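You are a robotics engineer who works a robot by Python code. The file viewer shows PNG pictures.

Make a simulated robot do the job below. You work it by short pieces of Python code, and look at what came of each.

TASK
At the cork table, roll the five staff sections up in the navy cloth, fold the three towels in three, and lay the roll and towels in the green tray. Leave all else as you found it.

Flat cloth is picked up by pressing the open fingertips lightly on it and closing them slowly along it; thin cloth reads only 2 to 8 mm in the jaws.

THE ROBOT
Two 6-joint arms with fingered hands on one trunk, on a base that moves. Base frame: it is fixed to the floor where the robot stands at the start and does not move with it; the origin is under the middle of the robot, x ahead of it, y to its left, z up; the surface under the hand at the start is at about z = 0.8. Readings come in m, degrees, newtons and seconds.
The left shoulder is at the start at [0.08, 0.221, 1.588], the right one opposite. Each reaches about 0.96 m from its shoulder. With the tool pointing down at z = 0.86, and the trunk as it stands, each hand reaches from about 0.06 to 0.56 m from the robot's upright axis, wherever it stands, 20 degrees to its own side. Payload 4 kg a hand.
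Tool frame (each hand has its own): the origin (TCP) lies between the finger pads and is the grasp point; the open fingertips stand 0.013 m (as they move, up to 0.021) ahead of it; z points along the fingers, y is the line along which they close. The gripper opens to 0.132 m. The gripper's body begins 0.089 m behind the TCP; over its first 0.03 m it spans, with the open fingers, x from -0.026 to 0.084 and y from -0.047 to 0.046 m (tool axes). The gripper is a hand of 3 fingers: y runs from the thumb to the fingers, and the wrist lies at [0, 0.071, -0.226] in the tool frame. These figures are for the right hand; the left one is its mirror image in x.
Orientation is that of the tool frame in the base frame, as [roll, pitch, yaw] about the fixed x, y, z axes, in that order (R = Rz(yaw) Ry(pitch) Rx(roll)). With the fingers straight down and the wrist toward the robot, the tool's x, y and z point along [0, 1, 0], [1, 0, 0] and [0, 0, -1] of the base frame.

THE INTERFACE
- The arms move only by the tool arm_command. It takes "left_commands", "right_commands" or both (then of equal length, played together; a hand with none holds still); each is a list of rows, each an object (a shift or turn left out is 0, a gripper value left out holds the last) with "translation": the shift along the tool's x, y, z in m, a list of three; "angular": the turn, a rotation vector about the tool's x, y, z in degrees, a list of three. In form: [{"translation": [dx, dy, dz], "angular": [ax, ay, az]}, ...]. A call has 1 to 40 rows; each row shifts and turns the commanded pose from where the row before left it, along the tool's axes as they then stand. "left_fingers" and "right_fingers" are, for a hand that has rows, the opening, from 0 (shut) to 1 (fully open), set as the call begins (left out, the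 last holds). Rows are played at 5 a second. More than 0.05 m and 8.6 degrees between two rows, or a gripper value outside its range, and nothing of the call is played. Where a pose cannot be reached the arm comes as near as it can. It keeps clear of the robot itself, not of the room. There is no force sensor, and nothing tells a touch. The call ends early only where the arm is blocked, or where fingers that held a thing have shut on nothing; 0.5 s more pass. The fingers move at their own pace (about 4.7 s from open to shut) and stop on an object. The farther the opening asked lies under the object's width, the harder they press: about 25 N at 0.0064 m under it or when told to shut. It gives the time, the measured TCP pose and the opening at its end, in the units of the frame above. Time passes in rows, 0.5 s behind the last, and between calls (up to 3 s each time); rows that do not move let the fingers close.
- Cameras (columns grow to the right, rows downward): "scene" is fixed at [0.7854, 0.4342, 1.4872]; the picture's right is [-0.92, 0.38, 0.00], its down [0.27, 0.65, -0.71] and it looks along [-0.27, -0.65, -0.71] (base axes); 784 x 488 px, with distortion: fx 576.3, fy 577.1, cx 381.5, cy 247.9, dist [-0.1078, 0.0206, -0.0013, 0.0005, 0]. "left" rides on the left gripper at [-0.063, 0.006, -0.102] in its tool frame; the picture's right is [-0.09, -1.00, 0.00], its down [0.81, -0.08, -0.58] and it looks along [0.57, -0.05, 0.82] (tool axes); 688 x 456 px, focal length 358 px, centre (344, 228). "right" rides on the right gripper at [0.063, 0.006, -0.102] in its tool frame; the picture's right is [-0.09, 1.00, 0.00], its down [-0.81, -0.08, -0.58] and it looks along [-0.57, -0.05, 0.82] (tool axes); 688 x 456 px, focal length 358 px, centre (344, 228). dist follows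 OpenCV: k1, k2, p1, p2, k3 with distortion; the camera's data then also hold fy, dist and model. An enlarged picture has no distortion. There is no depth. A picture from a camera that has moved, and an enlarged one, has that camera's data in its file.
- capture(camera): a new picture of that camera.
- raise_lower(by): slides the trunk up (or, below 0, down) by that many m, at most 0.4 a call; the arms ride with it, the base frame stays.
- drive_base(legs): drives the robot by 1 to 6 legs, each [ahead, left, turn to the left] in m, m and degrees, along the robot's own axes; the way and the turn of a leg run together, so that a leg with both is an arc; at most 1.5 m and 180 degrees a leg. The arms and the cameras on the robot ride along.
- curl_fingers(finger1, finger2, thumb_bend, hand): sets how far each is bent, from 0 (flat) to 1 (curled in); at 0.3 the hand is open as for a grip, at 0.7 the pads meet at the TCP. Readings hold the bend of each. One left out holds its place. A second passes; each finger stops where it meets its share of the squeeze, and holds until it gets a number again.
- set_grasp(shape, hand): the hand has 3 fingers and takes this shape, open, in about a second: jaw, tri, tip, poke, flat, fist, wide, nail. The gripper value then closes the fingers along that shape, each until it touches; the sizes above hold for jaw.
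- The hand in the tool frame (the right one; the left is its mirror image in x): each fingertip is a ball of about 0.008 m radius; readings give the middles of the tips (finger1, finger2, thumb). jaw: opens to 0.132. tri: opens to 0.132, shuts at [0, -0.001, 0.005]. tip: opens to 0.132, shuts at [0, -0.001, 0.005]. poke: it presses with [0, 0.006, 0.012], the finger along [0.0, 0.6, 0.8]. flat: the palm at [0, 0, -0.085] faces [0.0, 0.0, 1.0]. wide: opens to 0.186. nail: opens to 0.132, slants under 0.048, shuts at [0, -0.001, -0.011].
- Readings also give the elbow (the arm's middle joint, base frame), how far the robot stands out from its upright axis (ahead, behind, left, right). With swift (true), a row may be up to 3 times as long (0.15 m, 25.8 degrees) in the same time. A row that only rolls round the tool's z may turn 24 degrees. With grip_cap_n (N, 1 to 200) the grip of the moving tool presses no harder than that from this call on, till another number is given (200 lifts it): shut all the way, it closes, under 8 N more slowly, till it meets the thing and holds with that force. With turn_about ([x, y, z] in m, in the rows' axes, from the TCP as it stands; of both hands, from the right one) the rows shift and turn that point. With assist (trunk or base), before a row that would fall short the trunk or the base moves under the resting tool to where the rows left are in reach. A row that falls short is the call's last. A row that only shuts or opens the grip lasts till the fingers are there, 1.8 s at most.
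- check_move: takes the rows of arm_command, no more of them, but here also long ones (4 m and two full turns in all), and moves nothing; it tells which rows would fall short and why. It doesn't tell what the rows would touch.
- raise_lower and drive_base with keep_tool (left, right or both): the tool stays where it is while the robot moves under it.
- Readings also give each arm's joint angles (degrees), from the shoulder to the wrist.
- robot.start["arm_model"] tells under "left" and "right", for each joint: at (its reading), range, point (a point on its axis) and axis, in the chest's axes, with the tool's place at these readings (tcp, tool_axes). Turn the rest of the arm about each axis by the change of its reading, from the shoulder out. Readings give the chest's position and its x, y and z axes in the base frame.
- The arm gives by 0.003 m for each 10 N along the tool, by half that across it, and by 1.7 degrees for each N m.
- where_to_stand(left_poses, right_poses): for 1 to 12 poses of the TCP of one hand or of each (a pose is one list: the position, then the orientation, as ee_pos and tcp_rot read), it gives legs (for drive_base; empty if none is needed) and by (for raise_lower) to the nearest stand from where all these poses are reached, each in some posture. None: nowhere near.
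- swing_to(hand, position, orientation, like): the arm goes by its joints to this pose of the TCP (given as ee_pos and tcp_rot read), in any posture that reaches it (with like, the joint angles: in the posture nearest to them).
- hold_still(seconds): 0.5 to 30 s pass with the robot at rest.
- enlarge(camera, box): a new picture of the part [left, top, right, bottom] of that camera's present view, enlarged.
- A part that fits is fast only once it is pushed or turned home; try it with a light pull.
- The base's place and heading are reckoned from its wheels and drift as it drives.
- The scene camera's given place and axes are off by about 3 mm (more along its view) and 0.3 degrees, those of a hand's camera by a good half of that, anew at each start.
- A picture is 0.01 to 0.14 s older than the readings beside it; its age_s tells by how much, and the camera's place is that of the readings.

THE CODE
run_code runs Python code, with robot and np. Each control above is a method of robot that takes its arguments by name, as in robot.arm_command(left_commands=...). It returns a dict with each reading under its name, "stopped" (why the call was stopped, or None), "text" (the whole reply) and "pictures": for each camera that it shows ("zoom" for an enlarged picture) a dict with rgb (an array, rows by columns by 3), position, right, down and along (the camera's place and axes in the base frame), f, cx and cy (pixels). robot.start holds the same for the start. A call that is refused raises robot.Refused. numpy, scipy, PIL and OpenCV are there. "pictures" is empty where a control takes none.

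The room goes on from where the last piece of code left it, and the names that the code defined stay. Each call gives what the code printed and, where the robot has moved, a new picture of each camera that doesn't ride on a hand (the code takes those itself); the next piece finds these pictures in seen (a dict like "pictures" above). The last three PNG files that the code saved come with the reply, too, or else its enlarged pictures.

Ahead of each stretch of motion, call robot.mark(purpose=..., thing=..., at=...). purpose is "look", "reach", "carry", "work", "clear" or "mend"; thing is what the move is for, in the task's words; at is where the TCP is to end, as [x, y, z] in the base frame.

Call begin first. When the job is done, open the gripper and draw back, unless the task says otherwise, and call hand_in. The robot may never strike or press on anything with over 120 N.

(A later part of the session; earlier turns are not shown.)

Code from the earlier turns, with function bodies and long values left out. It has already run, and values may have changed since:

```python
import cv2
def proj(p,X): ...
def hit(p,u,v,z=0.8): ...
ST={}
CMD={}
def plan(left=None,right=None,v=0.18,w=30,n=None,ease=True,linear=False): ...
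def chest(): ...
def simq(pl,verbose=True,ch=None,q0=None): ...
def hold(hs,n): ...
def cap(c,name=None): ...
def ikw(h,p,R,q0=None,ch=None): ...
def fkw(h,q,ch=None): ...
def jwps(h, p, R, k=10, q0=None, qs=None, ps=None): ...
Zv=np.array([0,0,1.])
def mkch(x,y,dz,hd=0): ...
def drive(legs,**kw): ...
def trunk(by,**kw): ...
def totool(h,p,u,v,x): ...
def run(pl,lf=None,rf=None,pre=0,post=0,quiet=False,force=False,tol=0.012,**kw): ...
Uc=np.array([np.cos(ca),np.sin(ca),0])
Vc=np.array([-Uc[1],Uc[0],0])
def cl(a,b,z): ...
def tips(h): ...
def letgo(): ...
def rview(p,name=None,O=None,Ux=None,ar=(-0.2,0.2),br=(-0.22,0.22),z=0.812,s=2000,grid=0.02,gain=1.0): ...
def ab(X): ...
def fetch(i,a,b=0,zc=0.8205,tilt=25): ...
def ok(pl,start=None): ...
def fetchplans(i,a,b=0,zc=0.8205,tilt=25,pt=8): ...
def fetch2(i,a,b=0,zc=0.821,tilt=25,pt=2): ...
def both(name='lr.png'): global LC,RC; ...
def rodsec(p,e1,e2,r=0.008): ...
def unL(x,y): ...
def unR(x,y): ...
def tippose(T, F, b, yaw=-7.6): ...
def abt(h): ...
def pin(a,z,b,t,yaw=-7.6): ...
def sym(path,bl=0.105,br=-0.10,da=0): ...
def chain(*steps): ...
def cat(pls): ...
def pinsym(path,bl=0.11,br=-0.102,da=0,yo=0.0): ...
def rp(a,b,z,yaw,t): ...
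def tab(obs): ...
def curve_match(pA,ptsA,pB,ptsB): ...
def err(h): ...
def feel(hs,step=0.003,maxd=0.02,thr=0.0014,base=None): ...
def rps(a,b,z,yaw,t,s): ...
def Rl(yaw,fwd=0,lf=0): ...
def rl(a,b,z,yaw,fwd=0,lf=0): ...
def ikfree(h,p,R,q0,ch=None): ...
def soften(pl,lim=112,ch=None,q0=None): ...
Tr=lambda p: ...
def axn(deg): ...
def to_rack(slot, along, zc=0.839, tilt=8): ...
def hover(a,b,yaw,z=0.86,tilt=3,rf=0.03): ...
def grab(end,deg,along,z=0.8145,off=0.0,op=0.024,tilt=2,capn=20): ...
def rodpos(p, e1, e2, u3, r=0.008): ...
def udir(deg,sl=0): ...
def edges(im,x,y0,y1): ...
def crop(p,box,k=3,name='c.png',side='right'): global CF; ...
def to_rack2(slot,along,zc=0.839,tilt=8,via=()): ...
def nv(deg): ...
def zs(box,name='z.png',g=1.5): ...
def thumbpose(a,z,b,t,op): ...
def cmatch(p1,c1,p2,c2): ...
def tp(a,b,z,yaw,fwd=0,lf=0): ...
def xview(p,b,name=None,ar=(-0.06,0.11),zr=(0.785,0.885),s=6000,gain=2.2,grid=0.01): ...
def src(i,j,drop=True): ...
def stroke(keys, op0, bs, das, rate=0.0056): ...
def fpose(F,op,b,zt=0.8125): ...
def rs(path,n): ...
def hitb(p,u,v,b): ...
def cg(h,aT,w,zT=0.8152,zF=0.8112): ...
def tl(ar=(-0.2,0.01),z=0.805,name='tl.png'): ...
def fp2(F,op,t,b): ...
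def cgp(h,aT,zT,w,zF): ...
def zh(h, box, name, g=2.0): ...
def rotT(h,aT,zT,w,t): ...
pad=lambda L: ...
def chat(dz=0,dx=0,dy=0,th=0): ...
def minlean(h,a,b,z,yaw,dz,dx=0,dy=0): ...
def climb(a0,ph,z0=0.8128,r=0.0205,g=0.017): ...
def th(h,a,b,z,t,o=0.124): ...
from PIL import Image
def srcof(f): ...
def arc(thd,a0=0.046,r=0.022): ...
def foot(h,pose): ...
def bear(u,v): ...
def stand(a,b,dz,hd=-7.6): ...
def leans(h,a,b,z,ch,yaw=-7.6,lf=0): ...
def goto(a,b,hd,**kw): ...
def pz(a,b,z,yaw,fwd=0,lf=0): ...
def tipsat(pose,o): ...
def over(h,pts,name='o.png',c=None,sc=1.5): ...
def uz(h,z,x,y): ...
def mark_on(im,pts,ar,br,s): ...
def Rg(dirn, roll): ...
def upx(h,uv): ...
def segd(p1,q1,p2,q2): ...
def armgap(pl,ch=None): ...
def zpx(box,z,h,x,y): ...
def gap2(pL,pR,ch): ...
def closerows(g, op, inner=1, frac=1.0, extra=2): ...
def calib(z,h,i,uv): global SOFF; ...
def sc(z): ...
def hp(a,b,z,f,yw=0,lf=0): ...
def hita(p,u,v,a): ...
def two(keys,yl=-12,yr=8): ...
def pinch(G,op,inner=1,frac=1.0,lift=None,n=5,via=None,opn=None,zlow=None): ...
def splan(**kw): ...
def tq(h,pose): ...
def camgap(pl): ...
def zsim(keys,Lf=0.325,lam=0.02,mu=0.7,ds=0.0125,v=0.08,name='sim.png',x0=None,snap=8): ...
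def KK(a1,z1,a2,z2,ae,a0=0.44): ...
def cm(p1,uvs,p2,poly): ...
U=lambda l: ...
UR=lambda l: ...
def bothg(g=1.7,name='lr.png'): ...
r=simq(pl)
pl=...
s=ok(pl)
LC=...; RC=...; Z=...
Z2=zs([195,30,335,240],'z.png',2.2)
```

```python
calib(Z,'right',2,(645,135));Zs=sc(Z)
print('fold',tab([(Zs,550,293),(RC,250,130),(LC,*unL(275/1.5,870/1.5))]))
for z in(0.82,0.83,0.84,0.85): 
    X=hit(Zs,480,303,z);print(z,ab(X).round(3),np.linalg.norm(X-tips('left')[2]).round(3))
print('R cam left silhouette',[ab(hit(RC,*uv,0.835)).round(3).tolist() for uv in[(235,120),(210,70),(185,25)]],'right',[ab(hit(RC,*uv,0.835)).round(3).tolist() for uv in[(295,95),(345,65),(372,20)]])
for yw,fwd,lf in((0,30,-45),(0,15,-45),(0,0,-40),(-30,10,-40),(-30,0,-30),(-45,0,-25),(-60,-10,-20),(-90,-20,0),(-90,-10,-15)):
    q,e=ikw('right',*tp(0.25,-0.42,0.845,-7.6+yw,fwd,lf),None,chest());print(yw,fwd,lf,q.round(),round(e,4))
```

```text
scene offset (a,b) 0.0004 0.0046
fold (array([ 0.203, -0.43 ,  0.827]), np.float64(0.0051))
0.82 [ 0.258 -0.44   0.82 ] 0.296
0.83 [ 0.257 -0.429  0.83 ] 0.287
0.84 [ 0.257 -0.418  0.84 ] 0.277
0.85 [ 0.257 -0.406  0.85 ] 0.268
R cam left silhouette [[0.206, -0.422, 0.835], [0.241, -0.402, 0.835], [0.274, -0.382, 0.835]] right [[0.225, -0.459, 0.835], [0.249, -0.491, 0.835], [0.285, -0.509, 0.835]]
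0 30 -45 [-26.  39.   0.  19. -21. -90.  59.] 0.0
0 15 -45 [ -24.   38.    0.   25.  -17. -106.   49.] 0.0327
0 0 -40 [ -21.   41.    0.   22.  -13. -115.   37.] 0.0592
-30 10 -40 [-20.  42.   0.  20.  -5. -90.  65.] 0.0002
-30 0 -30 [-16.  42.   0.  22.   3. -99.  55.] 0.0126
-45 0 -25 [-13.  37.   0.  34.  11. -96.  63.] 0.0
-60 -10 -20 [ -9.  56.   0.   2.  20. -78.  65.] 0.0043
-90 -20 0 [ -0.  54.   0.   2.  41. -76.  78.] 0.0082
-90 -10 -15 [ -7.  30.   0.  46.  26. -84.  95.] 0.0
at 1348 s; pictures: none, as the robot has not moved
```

```python
GR=tp(0.226,-0.434,0.847,-102,46,-4)
pl=splan(right=[(GR[0]-GR[1][:,2]*0.055,GR[1]),(GR[0]-GR[1][:,2]*0.03,GR[1])],v=0.1)
simq(pl);print(ok(pl),armgap(pl))
robot.mark(purpose='reach',thing='grey towel',at=GR[0].round(3).tolist())
run(pl,rf=0.055)
def rimg(pts=(),name='r.png',g=1.8,h='right'):
    c=cap(h);im=np.ascontiguousarray((255*(c['rgb']/255.)**(1/g)).astype(np.uint8))
    for X in pts:
        u,v=proj(c,X);cv2.circle(im,(int(u),int(v)),int(358*0.008/max(0.02,(X-c['position'])@c['along'])),(0,255,0),1)
    Image.fromarray(im).resize((1032,684),Image.LANCZOS).save(name);return c
RC=rimg(tipsat(GR,0.055))
Z=zs([220,140,360,260],'z.png',2.2)
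```

```text
right n 8 maxerr 0.0000@7 qmin [ -2. -23.   0.  92.  51. -70.  41.] qmax [ 15. -13.   0. 111.  55. -44.  54.] maxstep 7.0 end elbow/wrist [[0.14, -0.29, 1.13], [0.47, -0.33, 1.03]]
OK 0.227
t 1350.4 stopped None base [0.1393, -0.0719, -7.4] chest z 1.5013
  left [ 0.677 -0.305  1.118] [129.5, 29.9, 51.2] w 0.0 q [-28.6, 19.9, 0.0, 98.4, 31.0, -105.2, 12.0] err [-0.6 -0.3  0. ]
  right [ 0.641 -0.295  0.872] [-179.4, -46.4, -13.8] w 0.0543 q [-2.0, -13.7, 0.0, 93.1, 54.9, -43.6, 51.1] err [-0.6 -0.2  0.5]
at 1351 s; pictures: scene, r.png, z.png
```

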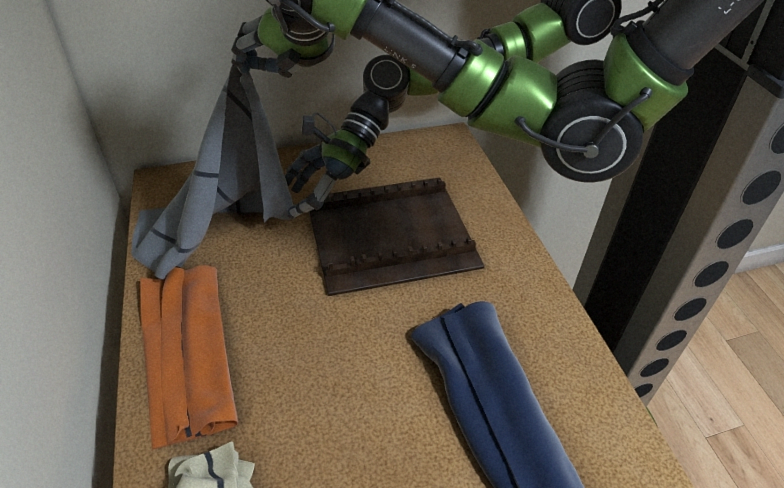

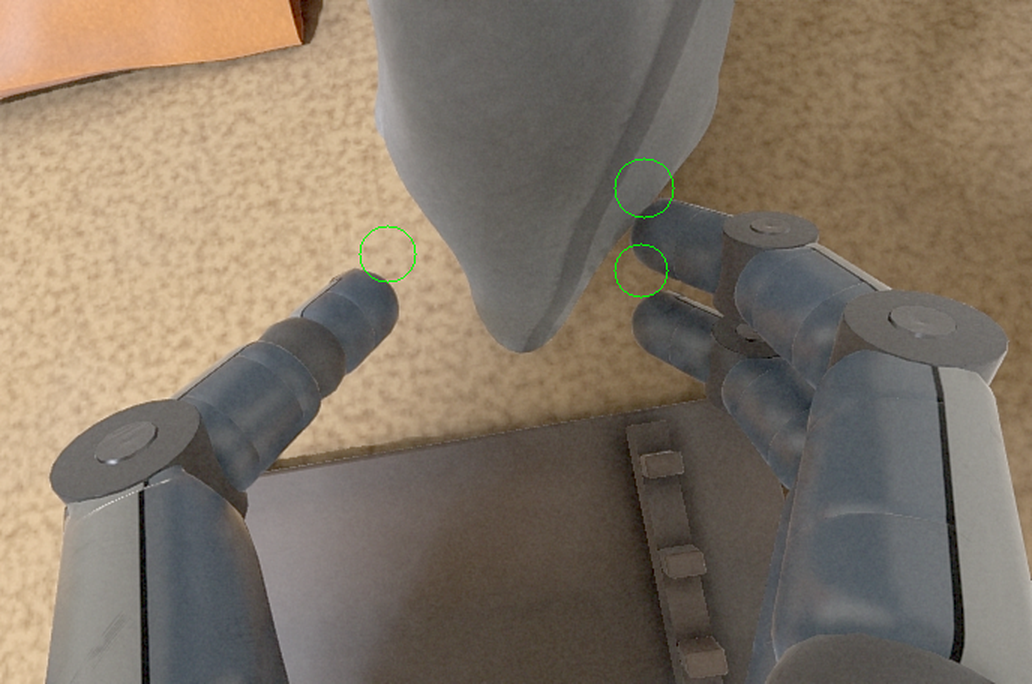

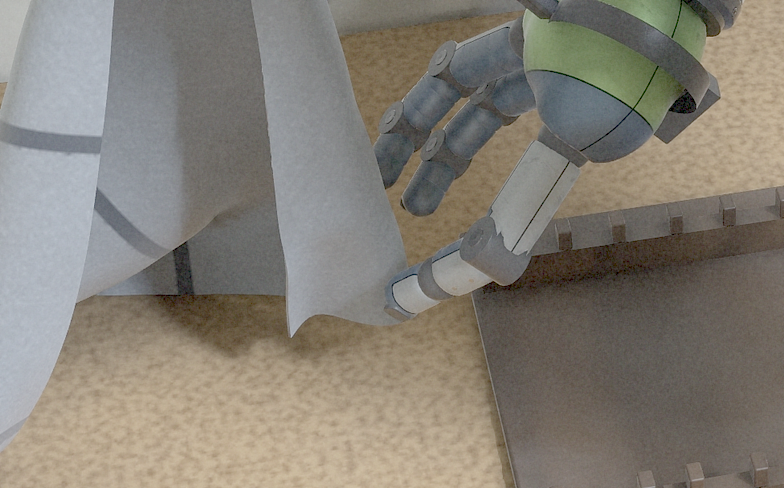

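```python
GR=tp(0.226,-0.433,0.845,-102,46,-4)
run(plan(right=[GR],n=4),rf=0.035,quiet=True)
run(hold(['right'],7),rf=0,quiet=True,grip_cap_n=22);print(ST['right_fingertips'],ST['right_width'])
RC=rimg()
Z=zs([220,140,360,260],'z.png',2.2)
```

```text
[[0.0116, 0.0084, 0.003], [-0.0119, 0.0092, 0.0046], [0.0003, -0.0046, 0.0007]] 0.0097
at 1355 s; pictures: scene, r.png, z.png
```

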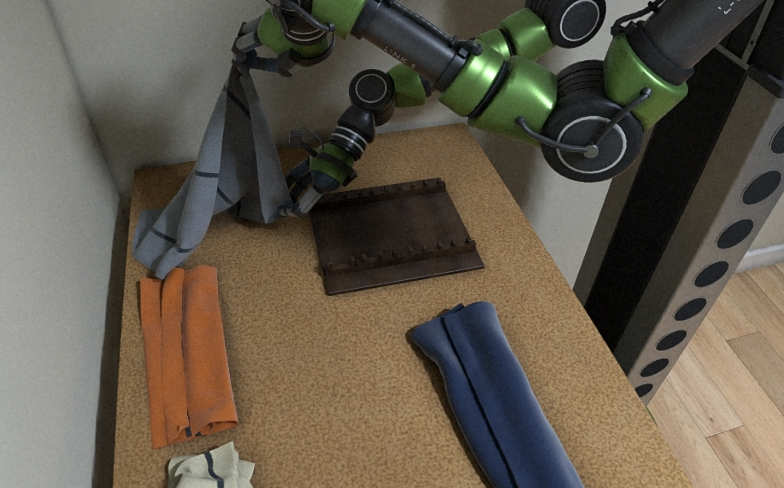

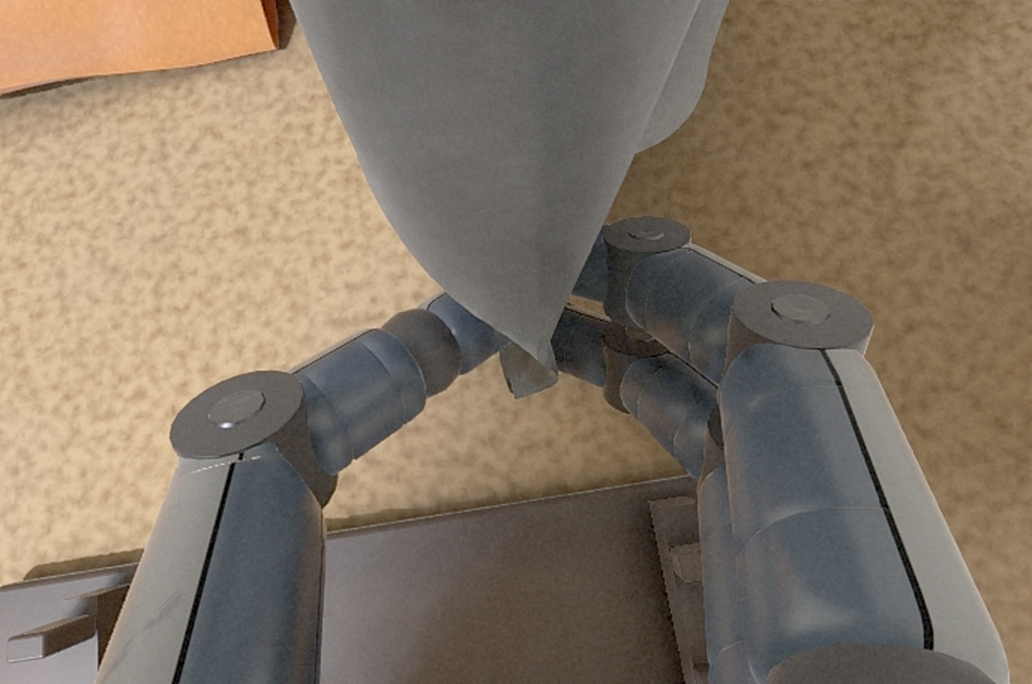

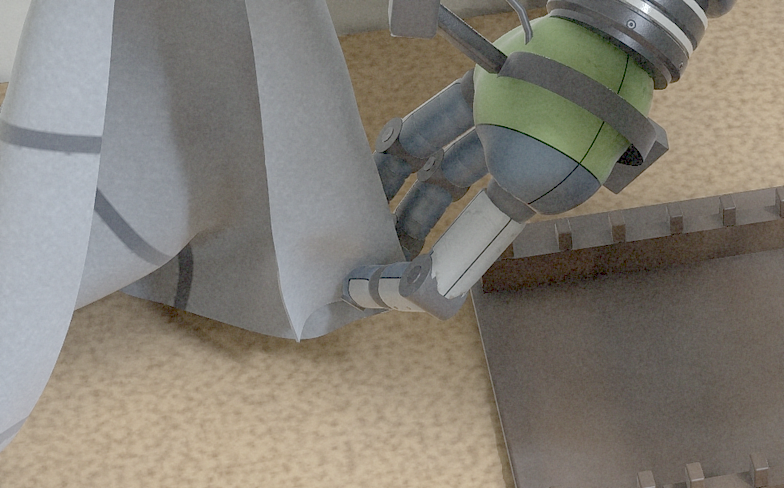

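```python
for a,z in((0.20,0.85),(0.215,0.835),(0.25,0.82)): print(a,z,leans('right',a,-0.56,z,chest(),-7.6-20),leans('right',a,-0.56,z,chest(),-7.6))
pl=splan(left=[tp(0.24,-0.39,1.07,-7.6,38,-38),tp(0.235,-0.34,0.975,-7.6,32,-34)],right=[tp(0.212,-0.50,0.868,-62,32,-2),tp(0.195,-0.565,0.856,-28,12,0)],v=0.1,w=30)
simq(pl);print(ok(pl),armgap(pl),camgap(pl).min())
print(np.round([np.linalg.norm(a[0]-b[0]) for a,b in zip(pl['left'],pl['right'])],3))
```

```text
0.2 0.85 (-12, 88) (12, 88)
0.215 0.835 (-4, 88) (-4, 88)
0.25 0.82 (4, 88) (4, 88)
left n 17 maxerr 0.0002@11 qmin [ -28.   14.    0.   87.   29. -107.    5.] qmax [ -20.   21.    0.   97.   31. -103.   12.] maxstep 2.0 end elbow/wrist [[0.36, 0.08, 1.15], [0.66, -0.08, 1.17]]
right n 17 maxerr 0.0001@16 qmin [  -1.   -9.    0.   77.    9. -112.    9.] qmax [ 12.  11.   0.  91.  57. -44.  47.] maxstep 7.0 end elbow/wrist [[0.29, -0.34, 1.14], [0.61, -0.45, 1.1]]
OK 0.227 0.159
[0.268 0.262 0.255 0.248 0.242 0.237 0.234 0.232 0.232 0.233 0.235 0.237 0.24  0.245 0.251 0.257 0.259]
at 1355 s; pictures: scene
```

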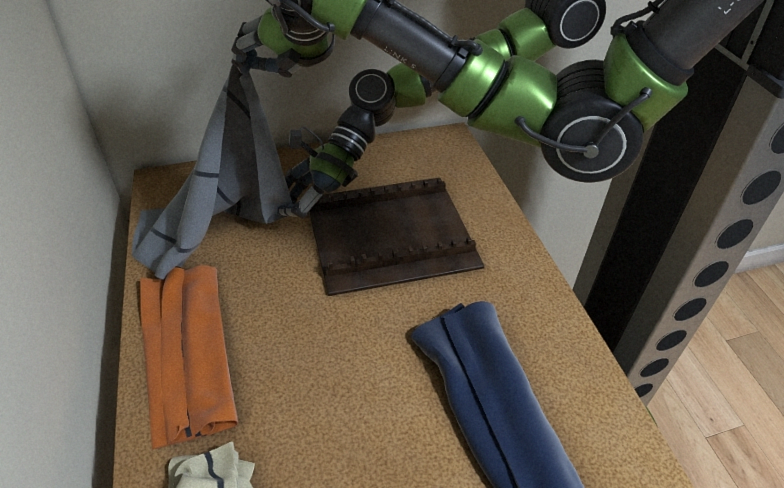

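```python
robot.mark(purpose='work',thing='grey towel',at=pl['right'][-1][0].round(3).tolist())
run(pl);print(ST['left_fingertips'],ST['right_fingertips'])
bothg()
Z=zs([110,110,350,290],'z.png',2.2)
```

```text
t 1358.9 stopped None base [0.1393, -0.0719, -7.4] chest z 1.5013
  left [ 0.685 -0.206  0.979] [142.8, 28.4, 62.7] w 0.0 q [-19.6, 13.2, 0.0, 88.2, 29.1, -102.8, 5.5] err [-0.7  0.   0.3]
  right [ 0.616 -0.427  0.862] [164.2, -4.9, 62.1] w 0.0082 q [11.7, 10.5, 0.0, 78.9, 8.7, -112.5, 9.4] err [-0.8 -0.   0.6]
[[-0.012, 0.0, 0.0038], [0.0117, 0.0014, 0.005], [-0.0003, -0.002, 0.0033]] [[0.0116, 0.0084, 0.003], [-0.0119, 0.0092, 0.0046], [-0.0001, -0.0035, 0.0005]]
at 1360 s; pictures: scene, lr.png, z.png
```

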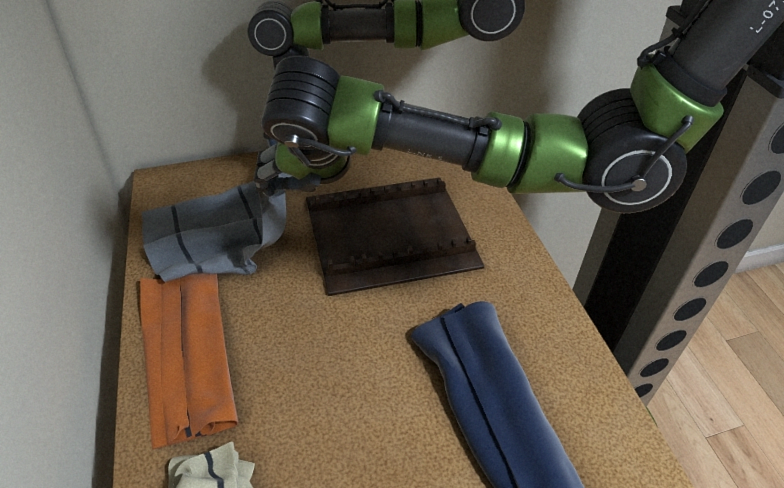

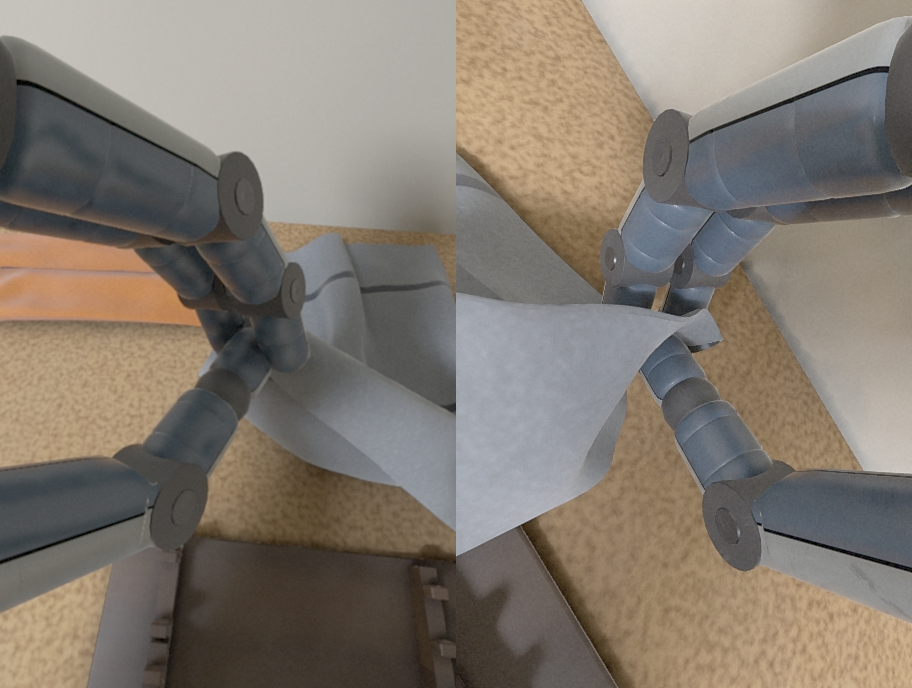

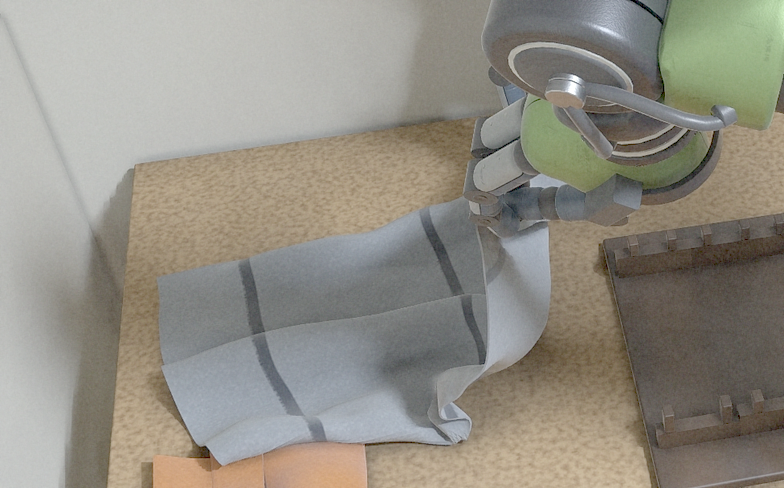

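```python
pl=splan(left=[tp(0.238,-0.343,0.965,-7.6,32,-34),tp(0.245,-0.348,0.955,-7.6,32,-34)],right=[tp(0.198,-0.565,0.836,-26,9,0),tp(0.232,-0.565,0.826,-22,6,0)],v=0.06)
print(ok(pl))
robot.mark(purpose='work',thing='grey towel',at=pl['right'][-1][0].round(3).tolist())
run(pl,quiet=True)
bothg(name='lr0.png')
p1,p2=chain(dict(right=[tp(0.24,-0.565,0.845,-22,8,0)],n=5,ease=False),dict(right=[tp(0.215,-0.572,0.88,-22,20,0),tp(0.175,-0.578,0.88,-20,32,0)],n=6))
pl=soften(cat([p1,p2]));print(ok(pl))
robot.mark(purpose='reach',thing='grey towel',at=pl['right'][-1][0].round(3).tolist())
run(pl,rf=0.035)
bothg()
Z=zs([110,110,350,290],'z.png',2.2)
```

```text
OK
OK
t 1365.1 stopped None base [0.1393, -0.0719, -7.4] chest z 1.5013
  left [ 0.695 -0.215  0.959] [142.9, 28.4, 62.8] w 0.0 q [-20.1, 15.1, 0.0, 82.4, 28.8, -99.1, 3.9] err [0.1 0.2 0.5]
  right [ 0.594 -0.437  0.885] [148.5, -6.6, 71.8] w 0.0357 q [15.3, -1.9, 0.0, 96.4, 6.0, -103.3, -4.2] err [-0.1 -0.1  1. ]
at 1365 s; pictures: scene, lr0.png, lr.png, z.png
```

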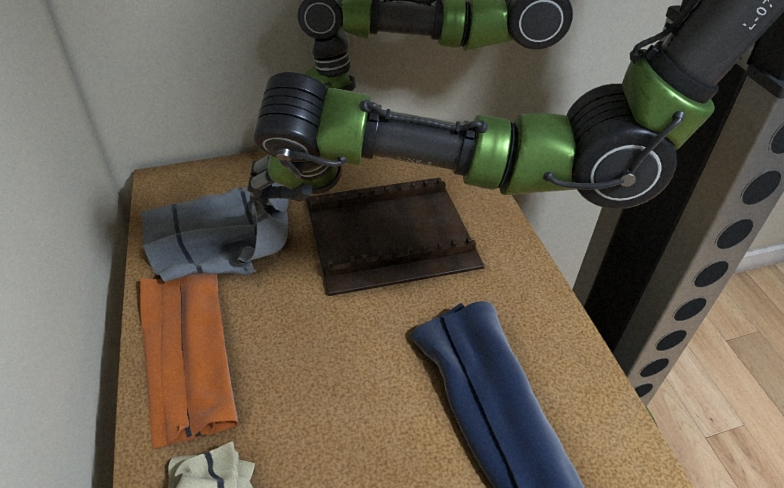

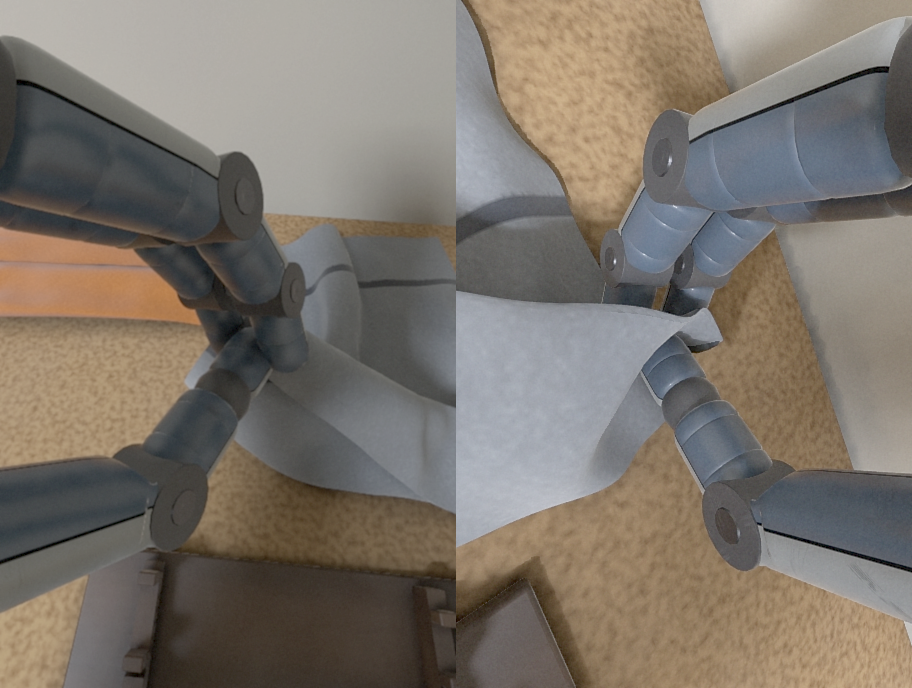

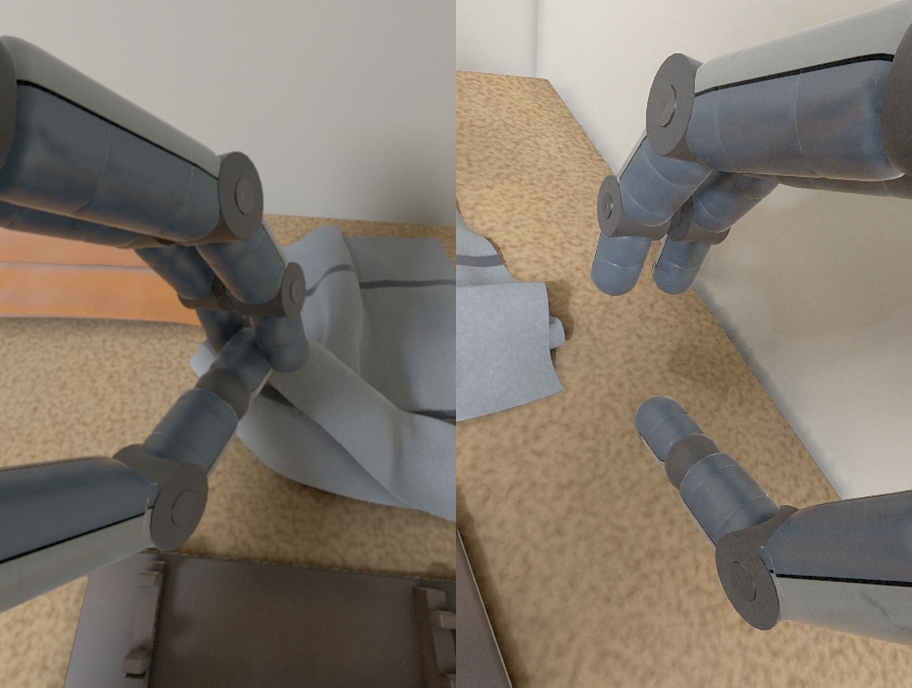

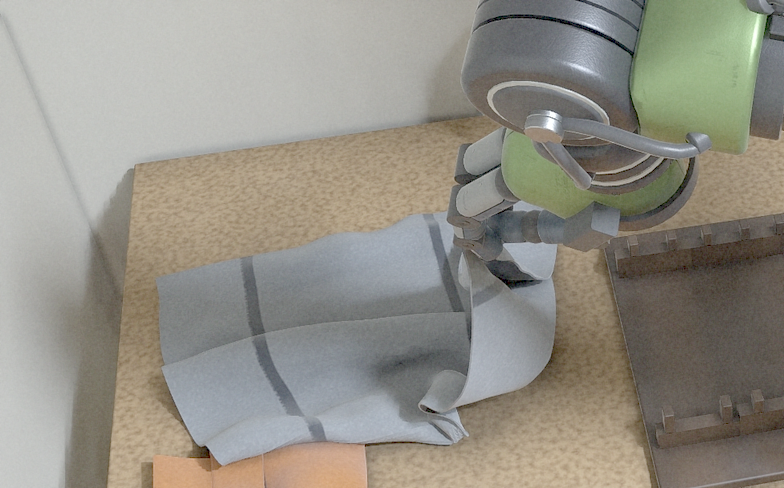

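```python
ZR=zh('right',(456,250,600,460),'zr.png',2.0)
Z2=zs([250,165,310,235],'z.png',2.2)
for n_,xy in[('D',(563,391)),('hem',(510,408)),('hem2',(457,420)),('ridge end',(546,283)),('foot',(564,335)),('edge',(549,350))]: print(n_,[ab(hit(RC,*unR(*xy),z)).round(3).tolist() for z in(0.803,0.82,0.84)])
```

```text
D [[0.199, -0.563, 0.803], [0.193, -0.559, 0.82], [0.186, -0.554, 0.84]]
hem [[0.201, -0.538, 0.803], [0.194, -0.536, 0.82], [0.187, -0.534, 0.84]]
hem2 [[0.205, -0.517, 0.803], [0.198, -0.517, 0.82], [0.19, -0.517, 0.84]]
ridge end [[0.267, -0.583, 0.803], [0.254, -0.576, 0.82], [0.239, -0.569, 0.84]]
foot [[0.23, -0.577, 0.803], [0.221, -0.572, 0.82], [0.21, -0.565, 0.84]]
edge [[0.224, -0.566, 0.803], [0.215, -0.562, 0.82], [0.205, -0.556, 0.84]]
at 1365 s; pictures: zr.png, z.png
```

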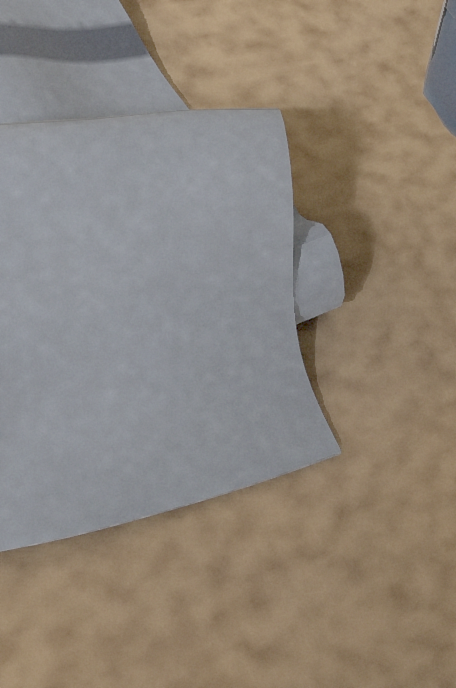

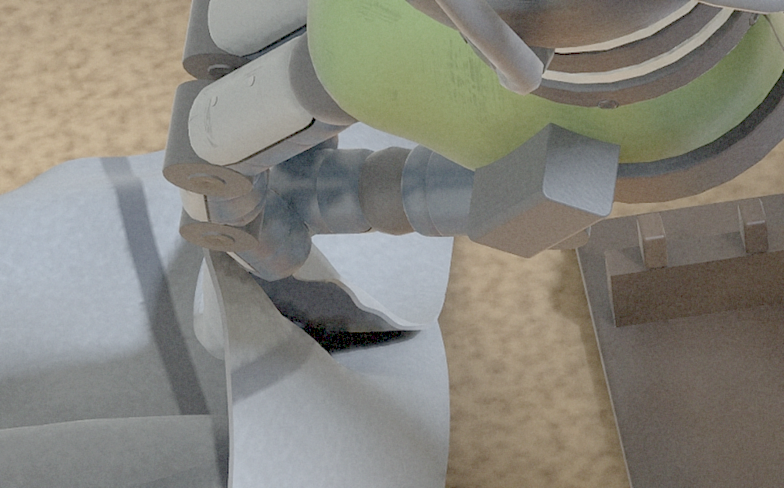

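```python
pl=splan(left=[tp(0.228,-0.41,1.04,-7.6,38,-38)],right=[tp(0.165,-0.555,0.88,-52,35,0)],v=0.08)
print(ok(pl),armgap(pl),camgap(pl).min())
robot.mark(purpose='work',thing='grey towel',at=pl['left'][-1][0].round(3).tolist())
run(pl)
bothg()
Z=zs([200,100,350,260],'z.png',2.2)
```

```text
OK 0.259 0.169
t 1367.4 stopped None base [0.1393, -0.0719, -7.4] chest z 1.5013
  left [ 0.669 -0.274  1.044] [135.2, 28.8, 56.7] w 0.0 q [-27.1, 15.0, 0.0, 94.6, 29.2, -101.7, 10.6] err [-0.5  0.6  0.4]
  right [ 0.586 -0.412  0.885] [153.5, -23.6, 43.8] w 0.0357 q [18.7, -6.7, 0.0, 98.9, 26.6, -96.9, 19.3] err [-1.3  0.3  0.8]
at 1368 s; pictures: scene, lr.png, z.png
```

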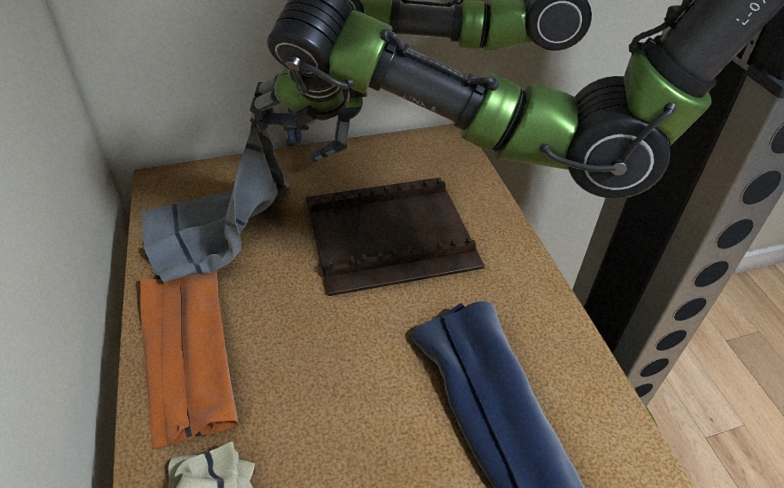

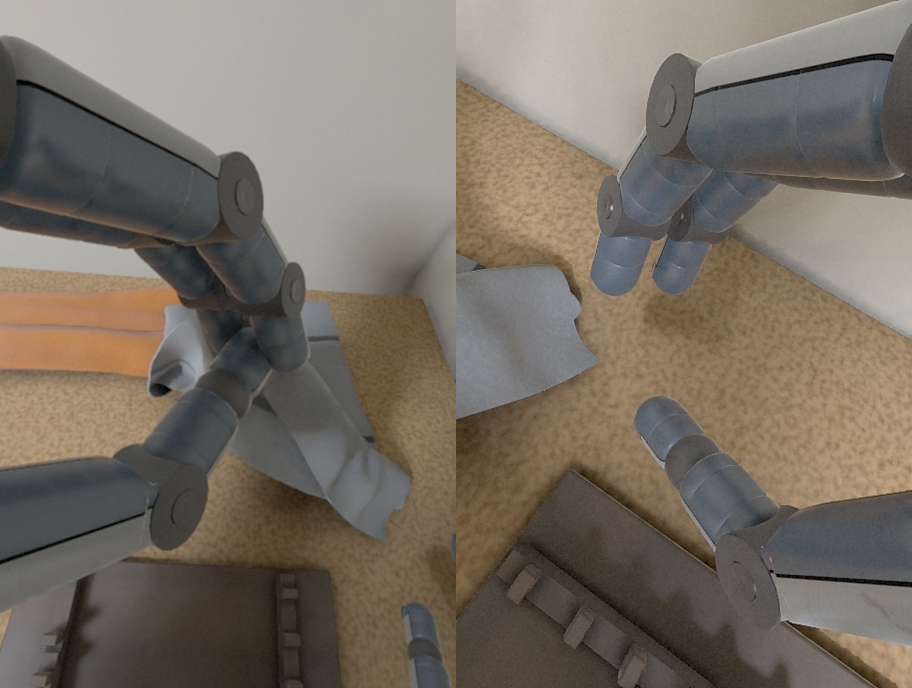

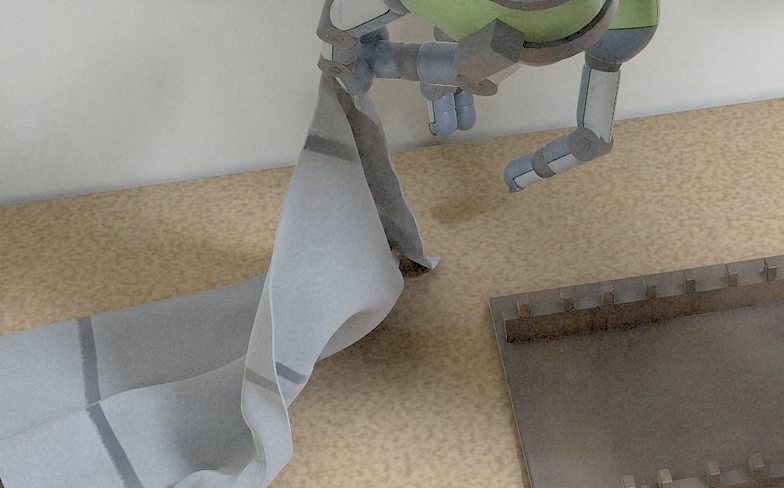

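```python
Zs=sc(Z)
print('D',tab([(LC,*unL(385,540)),(RC,*unR(598,360))]),tab([(Zs,440,259),(RC,*unR(598,360))]))
hr=[unR(*p) for p in[(575,375),(548,389),(510,402),(460,416)]]
print('hem L');cm(RC,hr,LC,[unL(*p) for p in[(385,540),(368,535),(352,524),(330,503),(312,470),(295,430)]])
print('hem S');cm(RC,hr,Zs,[(440,259),(434,268),(425,260),(415,225),(400,190),(385,150)])
print('edge');cm(RC,[unR(*p) for p in[(580,338),(575,318),(568,290),(555,268)]],LC,[unL(*p) for p in[(385,540),(388,522),(392,511),(403,505),(408,485),(395,465)]])
```

```text
D (array([ 0.198, -0.556,  0.806]), np.float64(0.0004)) (array([ 0.197, -0.555,  0.805]), np.float64(0.0015))
hem L
   [ 0.221 -0.55   0.749] 0.0 50
   [ 0.197 -0.526  0.842] 0.0002 24
   [ 0.205 -0.513  0.842] 0.0 50
   [ 0.187 -0.505  0.905] 0.0 8
hem S
   [ 0.201 -0.541  0.81 ] 0.0001 27
   [ 0.203 -0.527  0.823] 0.0 33
   [ 0.207 -0.513  0.839] 0.0 48
   [ 0.208 -0.5    0.86 ] 0.0 58
edge
   [ 0.212 -0.559  0.812] 0.0001 24
   [ 0.222 -0.567  0.811] 0.0 51
   [ 0.231 -0.576  0.82 ] 0.0001 81
   [ 0.275 -0.601  0.77 ] 0.0002 119
at 1368 s; pictures: none, as the robot has not moved
```

```python
print('tab',tab([(LC,*unL(288,580)),(RC,*unR(527,572))]))
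GR=tp(0.219,-0.531,0.831,-7.6-80,41,-13)
print(np.round([[v@Uc,v@Vc,v[2]] for v in GR[1].T],2))
print([ab(t).round(3).tolist() for t in tipsat(GR,0.036)])
pre=(GR[0]-GR[1][:,2]*0.04,GR[1])
pl=splan(right=[pre],v=0.08);simq(pl);print(ok(pl),armgap(pl),camgap({'left':[CMD['left']],'right':[GR]}))
robot.mark(purpose='reach',thing='grey towel',at=GR[0].round(3).tolist())
run(pl,quiet=True)
RC=rimg(tipsat(GR,0.036))
LC=cap('left');LC['rgb']=(255*(LC['rgb']/255.)**(1/1.7)).astype(np.uint8);over('left',tipsat(GR,0.036),'ol.png')
```

```text
tab (array([ 0.164, -0.465,  0.823]), np.float64(0.0026))
[[ 0.77  0.17  0.62]
 [-0.01 -0.96  0.28]
 [ 0.64 -0.22 -0.74]]
[[0.228, -0.554, 0.846], [0.209, -0.558, 0.831], [0.219, -0.506, 0.824]]
right n 9 maxerr 0.0001@0 qmin [  8. -12.   0.  95.  27. -95.  20.] qmax [ 19.  -6.   0.  98.  37. -59.  50.] maxstep 6.0 end elbow/wrist [[0.15, -0.29, 1.13], [0.47, -0.38, 1.05]]
OK 0.225 [0.177]
at 1370 s; pictures: scene, r.png, ol.png
```

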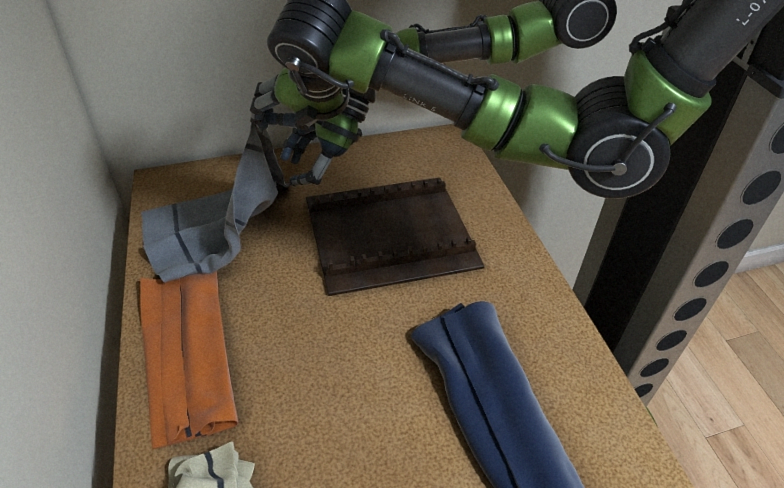

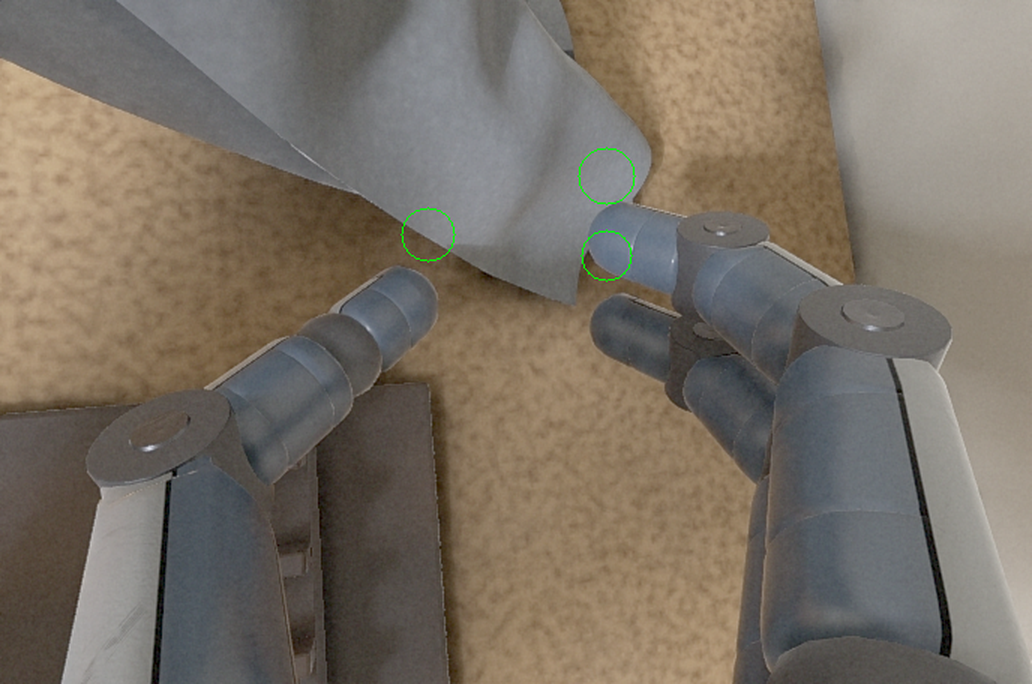

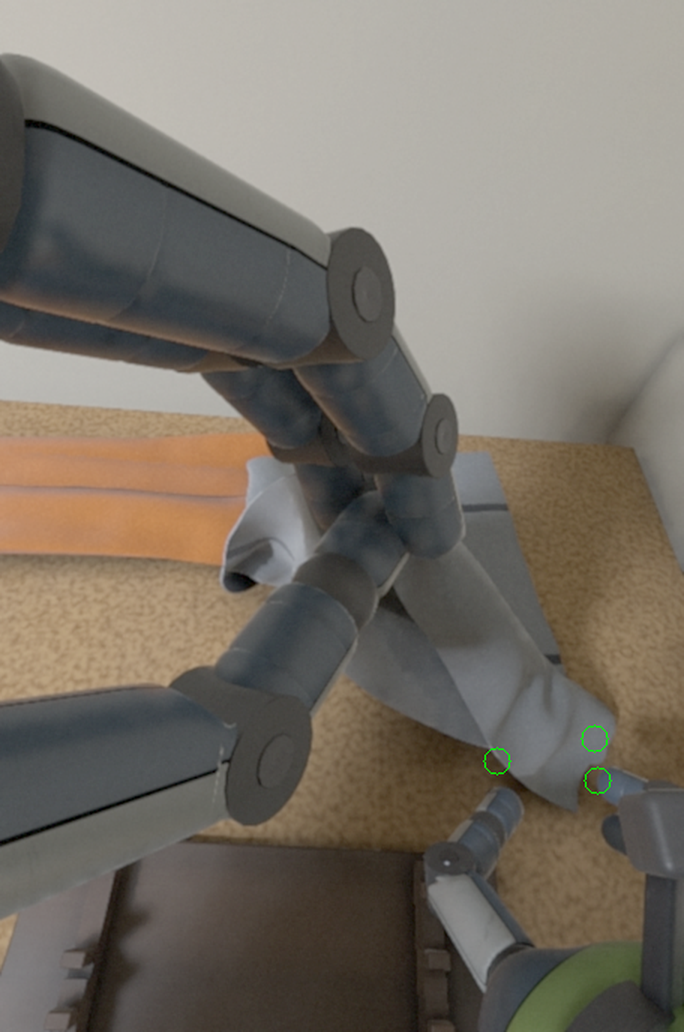

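```python
cm(RC,[(x/1.5,y/1.5) for x,y in[(576,302),(500,280),(430,240),(360,195)]],LC,[unL(x/1.5,y/1.5) for x,y in[(578,812),(540,797),(510,768),(485,740),(455,690)]])
GR=tp(0.221,-0.529,0.829,-7.6-80,41,-13)
mid=(GR[0]-GR[1][:,2]*0.018-Zv*0.005,GR[1])
run(plan(right=[mid,GR],n=6),quiet=True);print(abt('right'),err('right').round(4))
RC=rimg()
LC=cap('left');LC['rgb']=(255*(LC['rgb']/255.)**(1/1.7)).astype(np.uint8);over('left',[],'ol.png')
```

```text
[ 0.254 -0.685  0.456] 0.0 29
   [ 0.206 -0.528  0.815] 0.0 37
   [ 0.209 -0.503  0.853] 0.0 57
   [ 0.211 -0.489  0.876] 0.0 74
[[0.2293, -0.5507, 0.8448], [0.2103, -0.5546, 0.83], [0.2192, -0.5033, 0.8239]] [-0.001  0.     0.001]
at 1372 s; pictures: scene, r.png, ol.png
```

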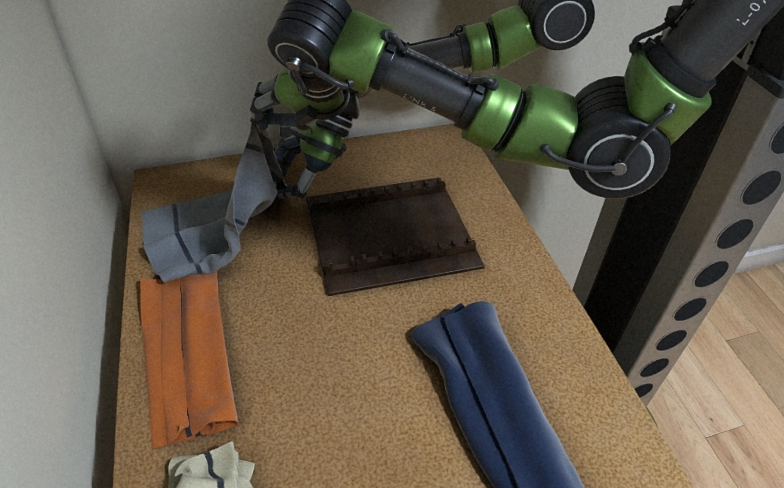

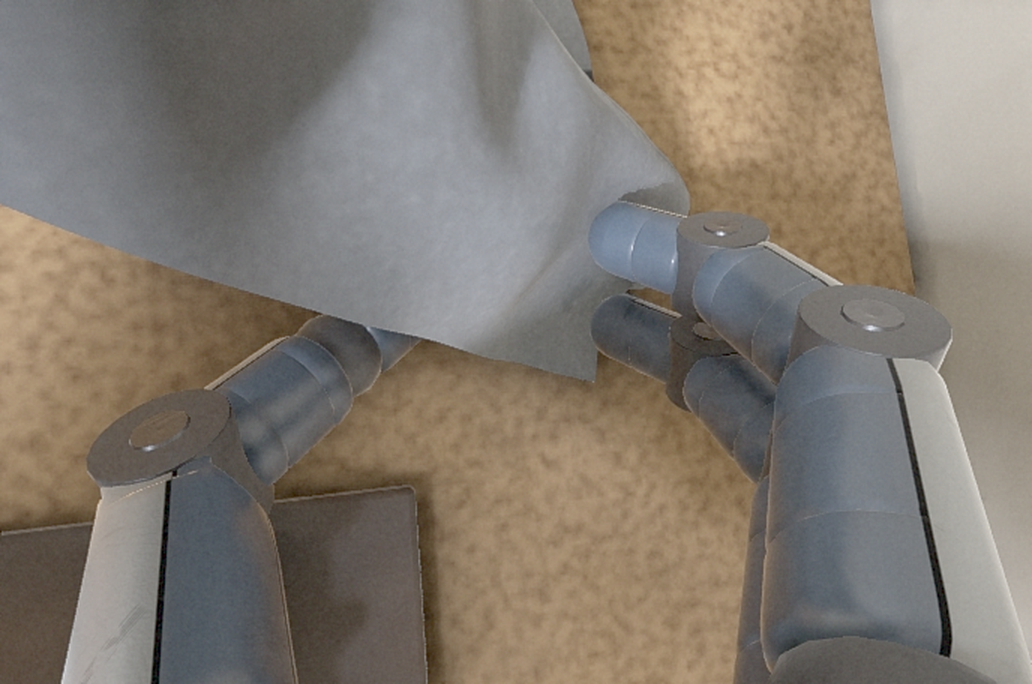

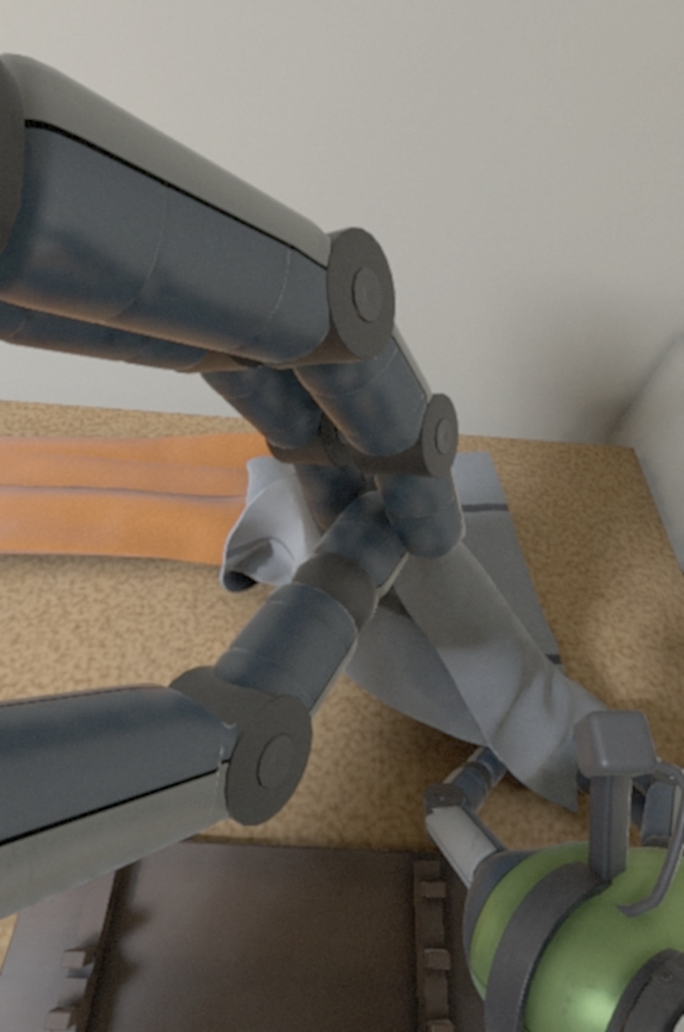

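```python
run(plan(right=[tp(0.22,-0.535,0.828,-7.6-80,41,-13)],n=8),rf=0,quiet=True,grip_cap_n=22)
print(ST['right_fingertips'],ST['right_width'],np.linalg.norm(tips('left')[2]-tips('right')[2]))
RC=rimg()
```

```text
[[0.0122, 0.0027, 0.0058], [-0.0121, 0.0036, 0.0049], [0.0, -0.0056, 0.0044]] 0.0 0.24368573690086381
at 1376 s; pictures: scene, r.png
```

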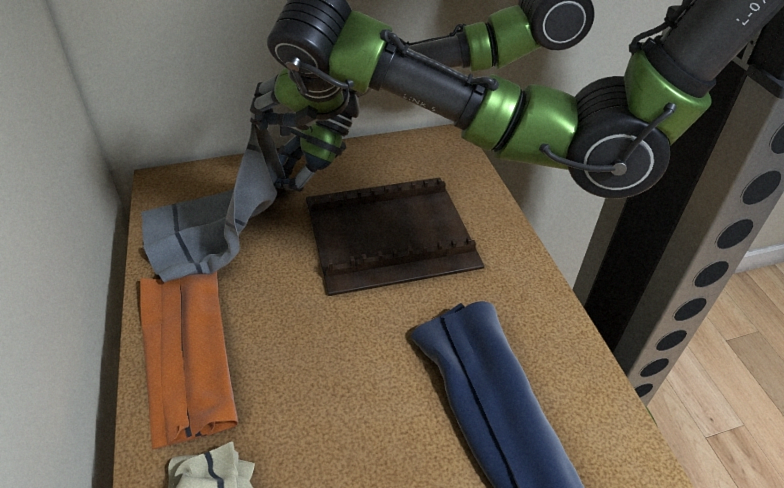

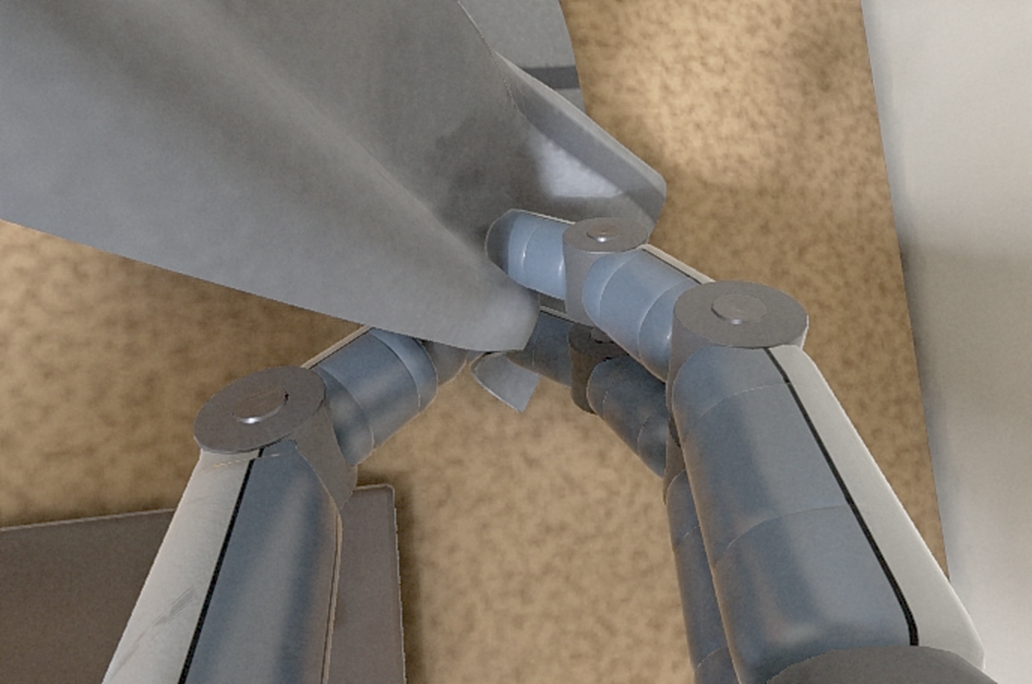

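```python
Lk=[tp(0.25,-0.345,1.10,-7.6,44,-28),tp(0.28,-0.27,1.18,-7.6,56,-16),hp(0.29,-0.22,1.225,65,-12)]
Rk=[tp(0.24,-0.525,0.94,-62,46,-6),tp(0.275,-0.495,1.10,-30,56,0),hp(0.29,-0.464,1.222,66,0)]
pl=splan(left=Lk,right=Rk,v=0.16)
simq(pl);print(ok(pl),armgap(pl),camgap(pl).min())
print(np.round([np.linalg.norm(a[0]-b[0]) for a,b in zip(pl['left'],pl['right'])],3))
```

```text
left n 18 maxerr 0.0002@16 qmin [ -27.   14.    0.   94.   -3. -112.    5.] qmax [ -20.   16.    0.  125.   29. -102.   14.] maxstep 3.0 end elbow/wrist [[0.36, 0.08, 1.15], [0.58, -0.03, 1.38]]
right n 18 maxerr 0.0001@0 qmin [  -5.   -6.    0.   85.   -2. -112.    4.] qmax [ 10.  10.   0. 129.  39. -57.  45.] maxstep 5.0 end elbow/wrist [[0.29, -0.3, 1.14], [0.54, -0.31, 1.37]]
OK 0.244 0.14
[0.246 0.245 0.244 0.243 0.243 0.242 0.242 0.242 0.241 0.241 0.24  0.24  0.24  0.241 0.242 0.243 0.244 0.245]
at 1376 s; pictures: scene
```

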